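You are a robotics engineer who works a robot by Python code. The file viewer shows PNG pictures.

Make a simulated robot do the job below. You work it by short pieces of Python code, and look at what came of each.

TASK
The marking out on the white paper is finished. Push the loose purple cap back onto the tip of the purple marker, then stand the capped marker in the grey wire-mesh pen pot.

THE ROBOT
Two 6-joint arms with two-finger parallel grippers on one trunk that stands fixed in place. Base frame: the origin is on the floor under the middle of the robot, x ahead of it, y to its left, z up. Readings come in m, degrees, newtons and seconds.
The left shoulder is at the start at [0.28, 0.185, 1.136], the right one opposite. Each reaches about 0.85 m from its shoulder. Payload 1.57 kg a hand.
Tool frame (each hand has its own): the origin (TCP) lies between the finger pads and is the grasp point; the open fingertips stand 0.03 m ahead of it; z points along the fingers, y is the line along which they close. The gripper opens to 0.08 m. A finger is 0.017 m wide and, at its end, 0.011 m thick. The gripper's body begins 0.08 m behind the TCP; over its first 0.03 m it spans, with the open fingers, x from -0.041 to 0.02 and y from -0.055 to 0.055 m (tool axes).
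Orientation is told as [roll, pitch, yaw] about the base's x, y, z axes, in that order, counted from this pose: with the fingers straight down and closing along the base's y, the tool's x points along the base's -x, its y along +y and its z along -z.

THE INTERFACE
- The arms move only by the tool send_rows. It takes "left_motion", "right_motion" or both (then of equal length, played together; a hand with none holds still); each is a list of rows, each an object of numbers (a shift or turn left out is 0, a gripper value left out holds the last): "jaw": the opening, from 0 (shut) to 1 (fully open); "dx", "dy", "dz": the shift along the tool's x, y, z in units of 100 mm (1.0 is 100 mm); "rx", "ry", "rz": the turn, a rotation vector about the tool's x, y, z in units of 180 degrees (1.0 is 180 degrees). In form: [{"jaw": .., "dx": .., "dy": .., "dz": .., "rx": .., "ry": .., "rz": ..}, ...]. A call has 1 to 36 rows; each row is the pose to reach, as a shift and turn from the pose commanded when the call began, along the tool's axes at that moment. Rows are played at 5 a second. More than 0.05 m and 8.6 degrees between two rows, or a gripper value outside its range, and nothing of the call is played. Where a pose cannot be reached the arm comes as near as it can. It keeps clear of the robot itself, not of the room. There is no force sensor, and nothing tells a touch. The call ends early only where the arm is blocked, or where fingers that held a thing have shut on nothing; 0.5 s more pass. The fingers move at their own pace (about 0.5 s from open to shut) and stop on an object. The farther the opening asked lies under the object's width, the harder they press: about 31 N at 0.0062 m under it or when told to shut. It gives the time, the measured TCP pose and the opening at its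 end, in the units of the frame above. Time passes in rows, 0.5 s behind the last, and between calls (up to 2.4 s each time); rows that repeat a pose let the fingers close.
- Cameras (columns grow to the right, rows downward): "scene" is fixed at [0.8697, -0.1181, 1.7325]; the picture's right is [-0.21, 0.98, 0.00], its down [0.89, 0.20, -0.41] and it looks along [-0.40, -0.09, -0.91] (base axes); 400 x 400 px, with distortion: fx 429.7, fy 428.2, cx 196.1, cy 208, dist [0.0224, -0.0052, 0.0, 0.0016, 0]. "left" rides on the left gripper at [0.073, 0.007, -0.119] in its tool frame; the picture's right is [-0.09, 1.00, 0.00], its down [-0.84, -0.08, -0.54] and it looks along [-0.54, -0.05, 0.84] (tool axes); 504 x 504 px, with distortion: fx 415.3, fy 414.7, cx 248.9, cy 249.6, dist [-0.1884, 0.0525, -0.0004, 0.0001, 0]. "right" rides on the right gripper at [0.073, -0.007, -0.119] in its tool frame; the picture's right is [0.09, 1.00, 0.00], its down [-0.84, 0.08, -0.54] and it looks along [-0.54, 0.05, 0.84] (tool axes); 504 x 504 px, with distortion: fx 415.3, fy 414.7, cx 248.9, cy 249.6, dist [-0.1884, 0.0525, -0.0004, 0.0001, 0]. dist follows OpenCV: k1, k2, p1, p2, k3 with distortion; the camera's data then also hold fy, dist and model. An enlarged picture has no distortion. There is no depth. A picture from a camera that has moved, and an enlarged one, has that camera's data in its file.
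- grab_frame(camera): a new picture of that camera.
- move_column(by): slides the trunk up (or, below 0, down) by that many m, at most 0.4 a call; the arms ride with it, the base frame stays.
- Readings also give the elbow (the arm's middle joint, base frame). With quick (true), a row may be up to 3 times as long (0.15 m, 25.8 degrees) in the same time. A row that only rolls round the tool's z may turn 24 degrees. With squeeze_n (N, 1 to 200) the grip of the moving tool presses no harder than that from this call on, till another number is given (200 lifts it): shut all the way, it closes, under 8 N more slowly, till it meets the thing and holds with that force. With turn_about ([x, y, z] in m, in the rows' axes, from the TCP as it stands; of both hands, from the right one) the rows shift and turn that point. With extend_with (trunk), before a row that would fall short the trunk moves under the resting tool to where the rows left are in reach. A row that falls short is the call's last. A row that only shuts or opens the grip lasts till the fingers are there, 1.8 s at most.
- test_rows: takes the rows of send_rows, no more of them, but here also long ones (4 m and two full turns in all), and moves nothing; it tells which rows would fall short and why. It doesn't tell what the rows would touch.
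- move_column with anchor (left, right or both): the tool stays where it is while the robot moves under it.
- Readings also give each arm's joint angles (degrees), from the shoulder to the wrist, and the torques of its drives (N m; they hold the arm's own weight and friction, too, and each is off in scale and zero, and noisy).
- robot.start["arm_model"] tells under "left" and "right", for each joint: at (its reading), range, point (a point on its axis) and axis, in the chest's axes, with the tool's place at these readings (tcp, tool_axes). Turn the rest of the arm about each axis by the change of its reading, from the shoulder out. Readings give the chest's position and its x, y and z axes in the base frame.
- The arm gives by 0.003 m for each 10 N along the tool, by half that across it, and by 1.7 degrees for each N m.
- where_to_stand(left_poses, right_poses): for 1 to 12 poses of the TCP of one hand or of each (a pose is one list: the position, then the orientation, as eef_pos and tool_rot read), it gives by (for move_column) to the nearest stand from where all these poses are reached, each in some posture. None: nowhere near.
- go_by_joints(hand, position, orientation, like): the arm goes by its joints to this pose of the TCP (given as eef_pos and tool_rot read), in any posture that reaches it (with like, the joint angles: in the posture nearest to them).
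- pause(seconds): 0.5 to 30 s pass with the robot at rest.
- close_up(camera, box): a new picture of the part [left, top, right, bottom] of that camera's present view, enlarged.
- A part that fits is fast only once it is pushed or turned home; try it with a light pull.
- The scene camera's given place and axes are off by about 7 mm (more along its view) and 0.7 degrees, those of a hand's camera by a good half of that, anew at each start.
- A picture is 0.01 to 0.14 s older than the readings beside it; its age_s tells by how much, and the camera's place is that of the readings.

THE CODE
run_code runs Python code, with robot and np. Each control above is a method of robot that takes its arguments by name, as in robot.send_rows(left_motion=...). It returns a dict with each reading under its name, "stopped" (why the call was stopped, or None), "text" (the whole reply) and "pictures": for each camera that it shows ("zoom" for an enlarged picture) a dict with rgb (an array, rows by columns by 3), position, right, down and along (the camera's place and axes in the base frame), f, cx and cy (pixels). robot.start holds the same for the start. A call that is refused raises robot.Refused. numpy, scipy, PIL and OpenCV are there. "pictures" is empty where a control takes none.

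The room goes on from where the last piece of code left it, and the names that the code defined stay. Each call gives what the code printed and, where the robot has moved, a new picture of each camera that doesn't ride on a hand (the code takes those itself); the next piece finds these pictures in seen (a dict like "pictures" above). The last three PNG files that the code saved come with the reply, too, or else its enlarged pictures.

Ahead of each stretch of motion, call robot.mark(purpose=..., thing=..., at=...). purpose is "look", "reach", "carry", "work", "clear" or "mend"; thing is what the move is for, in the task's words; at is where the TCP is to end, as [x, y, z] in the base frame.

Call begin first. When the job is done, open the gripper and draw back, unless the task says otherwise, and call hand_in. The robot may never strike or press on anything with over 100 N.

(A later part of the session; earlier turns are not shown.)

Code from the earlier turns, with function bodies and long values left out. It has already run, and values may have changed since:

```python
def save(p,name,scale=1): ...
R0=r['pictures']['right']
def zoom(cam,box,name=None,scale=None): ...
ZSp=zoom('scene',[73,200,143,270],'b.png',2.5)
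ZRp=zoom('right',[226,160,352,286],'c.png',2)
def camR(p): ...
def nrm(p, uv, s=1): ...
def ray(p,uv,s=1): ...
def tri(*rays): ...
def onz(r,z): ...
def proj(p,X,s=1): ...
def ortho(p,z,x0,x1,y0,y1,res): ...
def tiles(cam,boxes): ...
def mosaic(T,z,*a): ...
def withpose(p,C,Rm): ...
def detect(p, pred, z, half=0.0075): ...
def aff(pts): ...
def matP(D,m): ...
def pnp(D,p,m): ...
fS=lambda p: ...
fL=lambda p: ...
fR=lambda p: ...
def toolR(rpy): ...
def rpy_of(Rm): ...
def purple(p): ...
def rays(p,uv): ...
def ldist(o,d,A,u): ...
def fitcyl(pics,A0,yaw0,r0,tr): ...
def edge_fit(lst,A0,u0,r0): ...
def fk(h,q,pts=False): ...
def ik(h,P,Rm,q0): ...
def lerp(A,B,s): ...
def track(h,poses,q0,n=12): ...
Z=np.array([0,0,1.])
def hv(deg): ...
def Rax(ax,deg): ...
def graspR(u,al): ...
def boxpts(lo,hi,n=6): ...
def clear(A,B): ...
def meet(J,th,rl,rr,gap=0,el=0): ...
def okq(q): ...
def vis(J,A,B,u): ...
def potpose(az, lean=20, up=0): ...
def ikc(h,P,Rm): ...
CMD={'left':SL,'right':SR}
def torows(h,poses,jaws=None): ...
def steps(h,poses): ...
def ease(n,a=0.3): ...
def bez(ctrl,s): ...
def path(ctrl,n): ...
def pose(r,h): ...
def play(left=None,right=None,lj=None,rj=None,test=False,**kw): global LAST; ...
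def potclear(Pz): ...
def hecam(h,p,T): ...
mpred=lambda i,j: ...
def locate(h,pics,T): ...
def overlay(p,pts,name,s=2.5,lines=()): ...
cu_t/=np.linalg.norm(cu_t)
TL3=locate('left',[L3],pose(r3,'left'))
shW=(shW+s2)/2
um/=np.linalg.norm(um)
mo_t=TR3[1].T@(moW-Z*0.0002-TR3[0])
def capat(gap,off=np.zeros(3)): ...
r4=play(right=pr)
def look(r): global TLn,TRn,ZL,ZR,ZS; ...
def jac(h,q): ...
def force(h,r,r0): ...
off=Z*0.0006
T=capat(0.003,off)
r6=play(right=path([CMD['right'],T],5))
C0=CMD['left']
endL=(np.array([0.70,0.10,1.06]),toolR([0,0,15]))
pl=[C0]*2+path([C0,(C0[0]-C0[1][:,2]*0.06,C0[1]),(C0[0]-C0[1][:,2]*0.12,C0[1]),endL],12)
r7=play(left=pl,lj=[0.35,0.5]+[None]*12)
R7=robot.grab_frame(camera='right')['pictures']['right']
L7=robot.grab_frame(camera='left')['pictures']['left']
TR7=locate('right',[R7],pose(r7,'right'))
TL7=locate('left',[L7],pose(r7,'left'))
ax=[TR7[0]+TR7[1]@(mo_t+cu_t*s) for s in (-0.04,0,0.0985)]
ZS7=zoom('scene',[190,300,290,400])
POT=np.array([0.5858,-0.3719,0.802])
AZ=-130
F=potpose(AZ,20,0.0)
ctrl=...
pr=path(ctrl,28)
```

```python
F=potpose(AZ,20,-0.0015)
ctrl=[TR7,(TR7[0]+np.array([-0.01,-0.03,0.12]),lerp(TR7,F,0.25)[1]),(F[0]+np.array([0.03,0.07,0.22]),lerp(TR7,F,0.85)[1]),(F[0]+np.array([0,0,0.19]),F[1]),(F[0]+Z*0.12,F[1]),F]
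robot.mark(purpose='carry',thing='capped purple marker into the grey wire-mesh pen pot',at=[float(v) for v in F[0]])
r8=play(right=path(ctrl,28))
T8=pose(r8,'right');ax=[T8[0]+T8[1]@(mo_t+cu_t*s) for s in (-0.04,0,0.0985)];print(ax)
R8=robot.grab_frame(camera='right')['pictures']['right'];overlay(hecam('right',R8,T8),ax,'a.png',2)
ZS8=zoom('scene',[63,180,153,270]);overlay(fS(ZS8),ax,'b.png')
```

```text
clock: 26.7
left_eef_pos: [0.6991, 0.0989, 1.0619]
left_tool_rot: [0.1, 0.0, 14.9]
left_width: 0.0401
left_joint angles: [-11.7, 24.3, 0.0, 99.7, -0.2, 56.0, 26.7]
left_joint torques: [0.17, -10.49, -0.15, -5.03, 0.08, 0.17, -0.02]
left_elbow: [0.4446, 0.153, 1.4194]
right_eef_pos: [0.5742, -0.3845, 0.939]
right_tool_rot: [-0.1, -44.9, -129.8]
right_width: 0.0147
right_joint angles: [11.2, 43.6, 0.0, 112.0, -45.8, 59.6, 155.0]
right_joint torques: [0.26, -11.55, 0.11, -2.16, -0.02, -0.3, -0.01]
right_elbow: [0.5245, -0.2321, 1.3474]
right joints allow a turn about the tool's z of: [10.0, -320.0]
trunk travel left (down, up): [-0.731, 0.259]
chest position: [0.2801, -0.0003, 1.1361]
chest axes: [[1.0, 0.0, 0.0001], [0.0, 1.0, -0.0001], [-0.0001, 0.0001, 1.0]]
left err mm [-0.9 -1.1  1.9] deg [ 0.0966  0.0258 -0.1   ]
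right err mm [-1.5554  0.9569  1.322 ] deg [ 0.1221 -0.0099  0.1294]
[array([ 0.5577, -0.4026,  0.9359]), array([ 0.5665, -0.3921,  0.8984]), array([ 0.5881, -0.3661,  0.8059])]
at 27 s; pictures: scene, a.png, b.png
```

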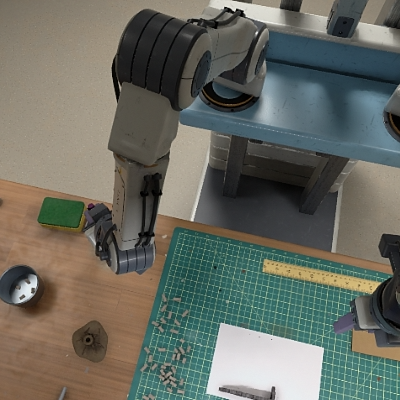

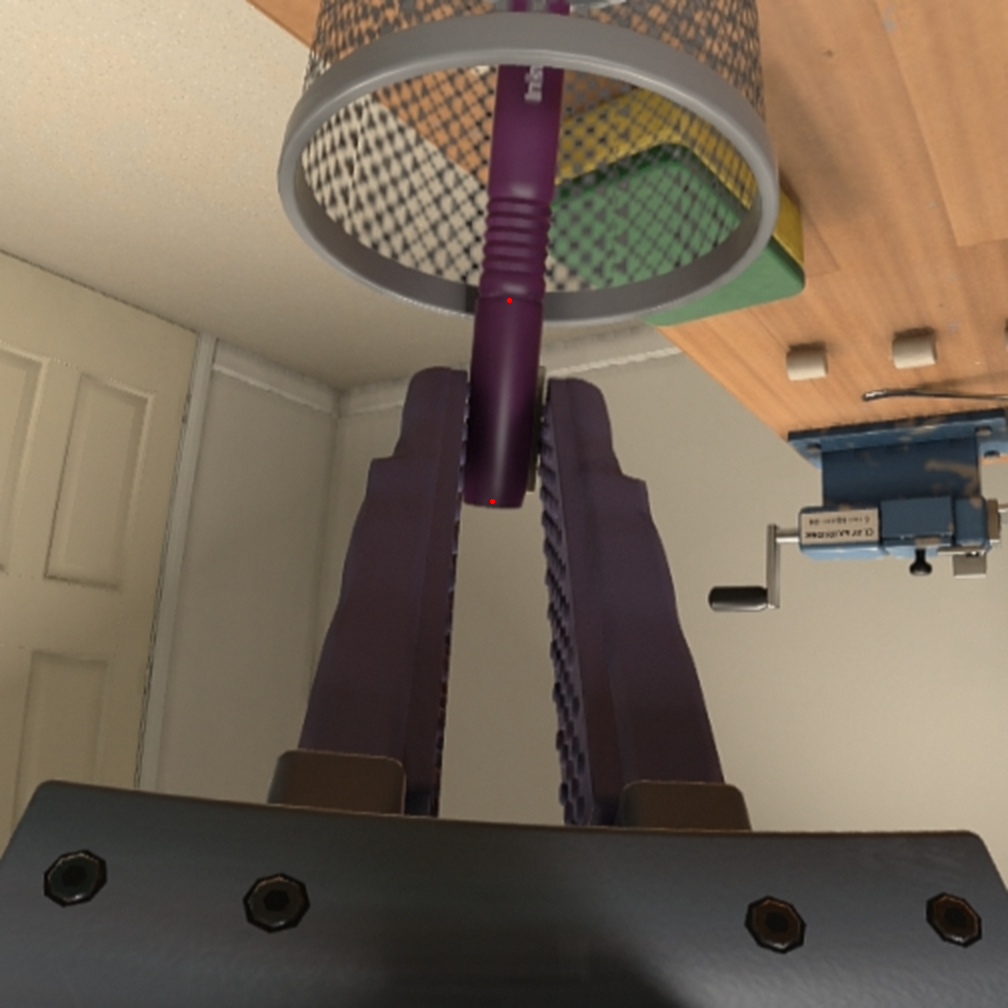

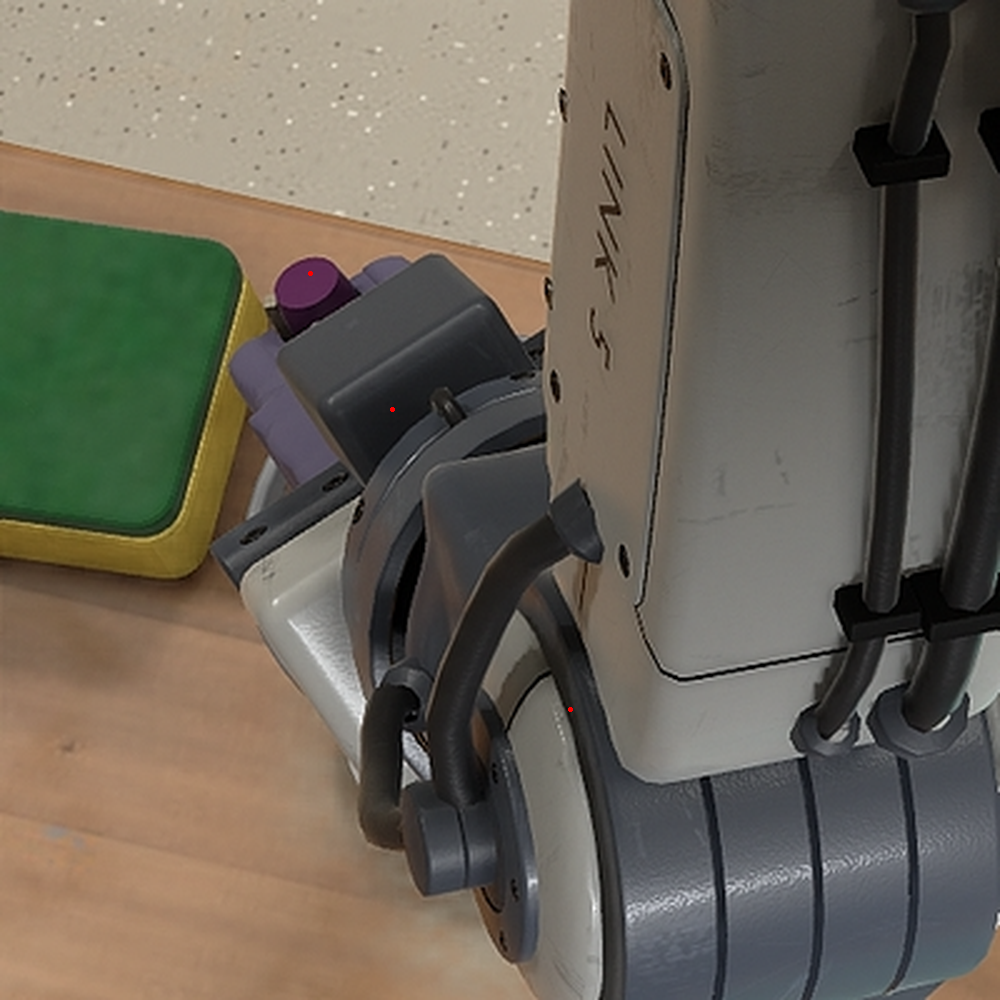

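```python
F2=(F[0]-Z*0.0015+hv(AZ)*0.001,F[1]);E=(F[0]-F[1][:,2]*0.13+np.array([-0.01,0.03,0]),F[1])
pr=[F2]*3+path([F2,(F2[0]-F[1][:,2]*0.08,F[1]),E],9)
print(min(clear(CMD['left'],b) for b in pr),ikc('right',*E).round(),steps('right',pr))
robot.mark(purpose='clear',thing='capped purple marker in the pen pot',at=[float(v) for v in E[0]])
r9=play(right=pr,rj=[None,0.3,0.55]+[None]*9)
R9=robot.grab_frame(camera='right')['pictures']['right'];save(R9,'a.png',2)
ZS9=zoom('scene',[73,200,143,270],'b.png',2.5)
ZR9=zoom('right',[170,0,370,200],'c.png',2)
```

```text
0.1369145128564149 [ -3.  37.   0. 101. -32.  79. 150.] (np.float64(0.02381501907379508), np.float64(2.8947868538781917e-15))
clock: 29.8
left_eef_pos: [0.6992, 0.0988, 1.0616]
left_tool_rot: [0.2, 0.0, 14.9]
left_width: 0.0401
left_joint angles: [-11.7, 24.3, 0.0, 99.7, -0.2, 56.0, 26.7]
left_joint torques: [0.38, -11.12, -0.14, -4.93, 0.06, 0.3, -0.02]
left_elbow: [0.4446, 0.153, 1.4194]
right_eef_pos: [0.6244, -0.2855, 1.0286]
right_tool_rot: [-0.1, -45.0, -129.8]
right_width: 0.0442
right_joint angles: [-2.7, 36.2, 0.0, 101.3, -32.1, 78.5, 149.4]
right_joint torques: [0.34, -13.07, 0.12, -3.99, -0.27, 0.77, -0.05]
right_elbow: [0.5006, -0.1769, 1.3817]
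right joints allow a turn about the tool's z of: [20.0, -320.0]
trunk travel left (down, up): [-0.731, 0.259]
chest position: [0.2803, -0.0003, 1.1359]
chest axes: [[1.0, 0.0, -0.0001], [0.0, 1.0, 0.0], [0.0001, 0.0, 1.0]]
left err mm [-0.8 -1.2  1.6] deg [ 0.1932  0.0516 -0.1   ]
right err mm [-0.4429 -0.4609 -1.0019] deg [0.0454 0.0542 0.1293]
at 30 s; pictures: scene, a.png, b.png, c.png
```

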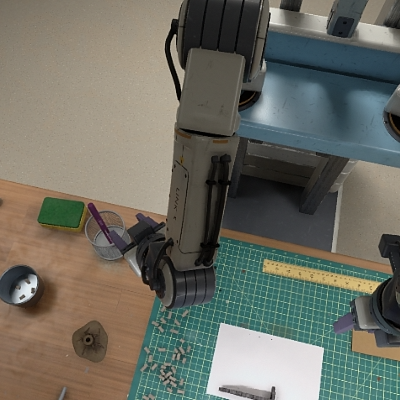

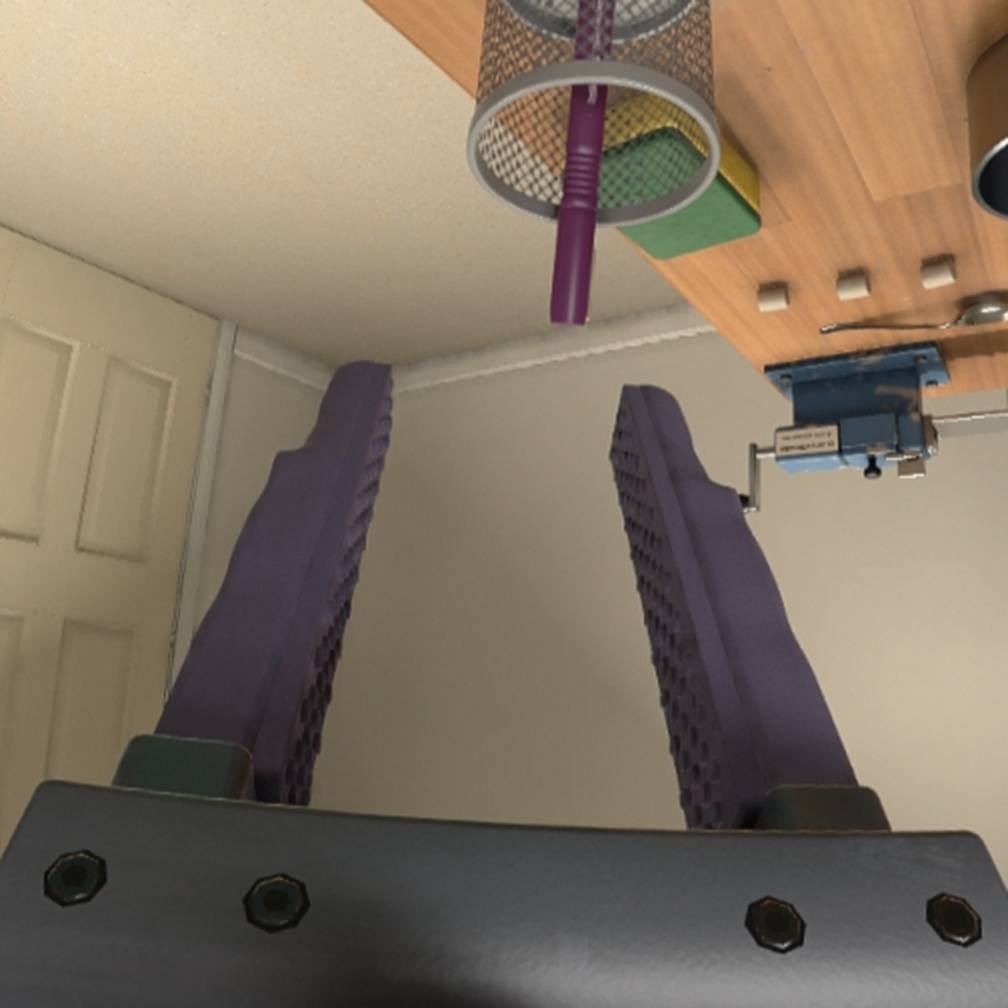

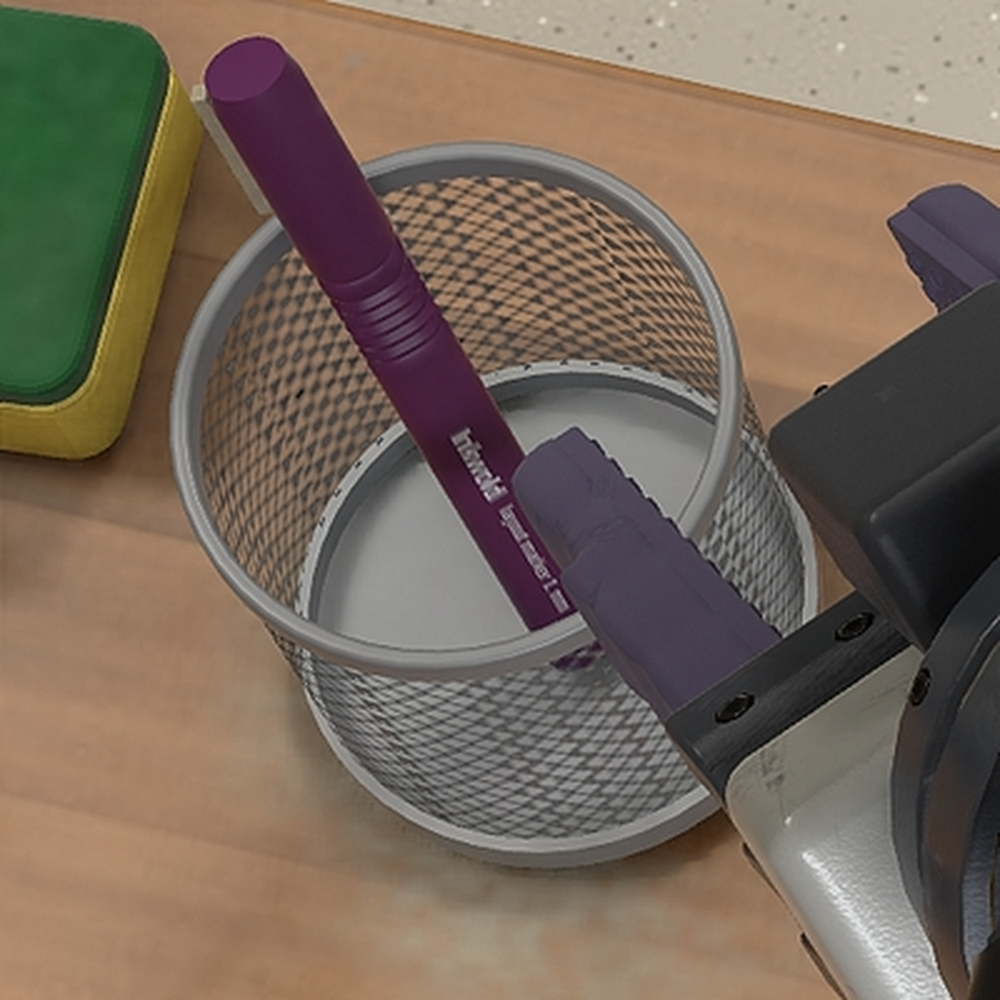

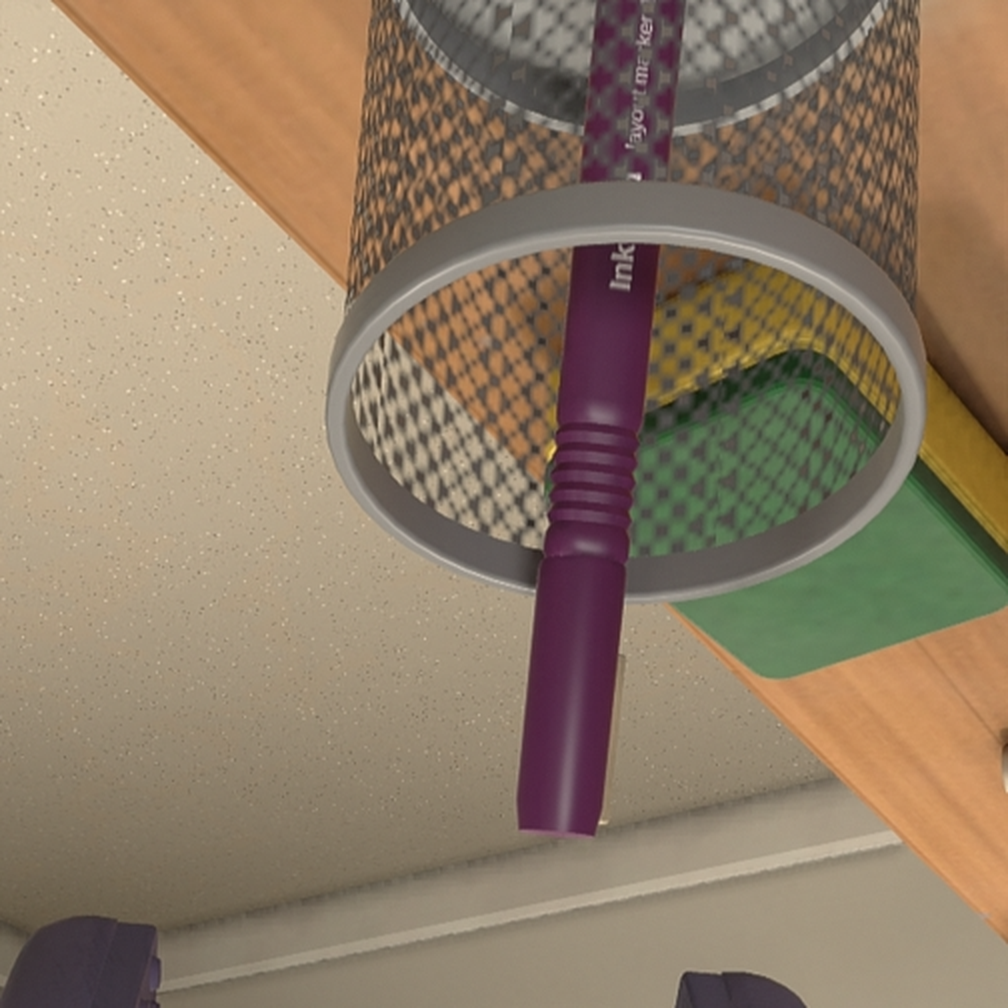

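```python
ZS10=zoom('scene',[73,200,143,270],'a.png',2)
print(purple(ZS9).mean(0),purple(ZS10).mean(0))
p=hecam('right',ZR9,pose(r9,'right'))
top,e=tri(ray(fS(ZS9),(246,70),2.5),ray(p,(557,831),2));mo,e2=tri(ray(fS(ZS9),(362,262),2.5),ray(p,(584,560),2))
d=top-mo;print(top,e,mo,e2,np.degrees(np.arccos(d[2]/np.linalg.norm(d))))
```

```text
[158.9378 132.5321] [158.9277 132.5261]
[ 0.5582 -0.4044  0.9349] [0.0001, 0.0001] [ 0.5694 -0.3909  0.8985] [0.0002, 0.0002] 25.73588434873362
at 30 s; pictures: a.png
```

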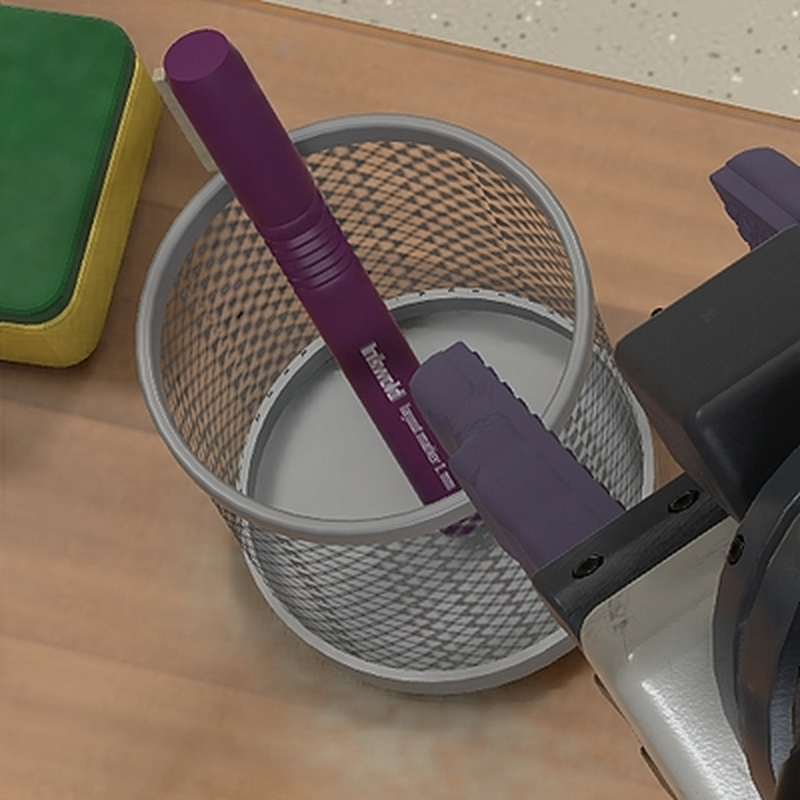

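Request:
hand_in()

```text
Handed in.
```

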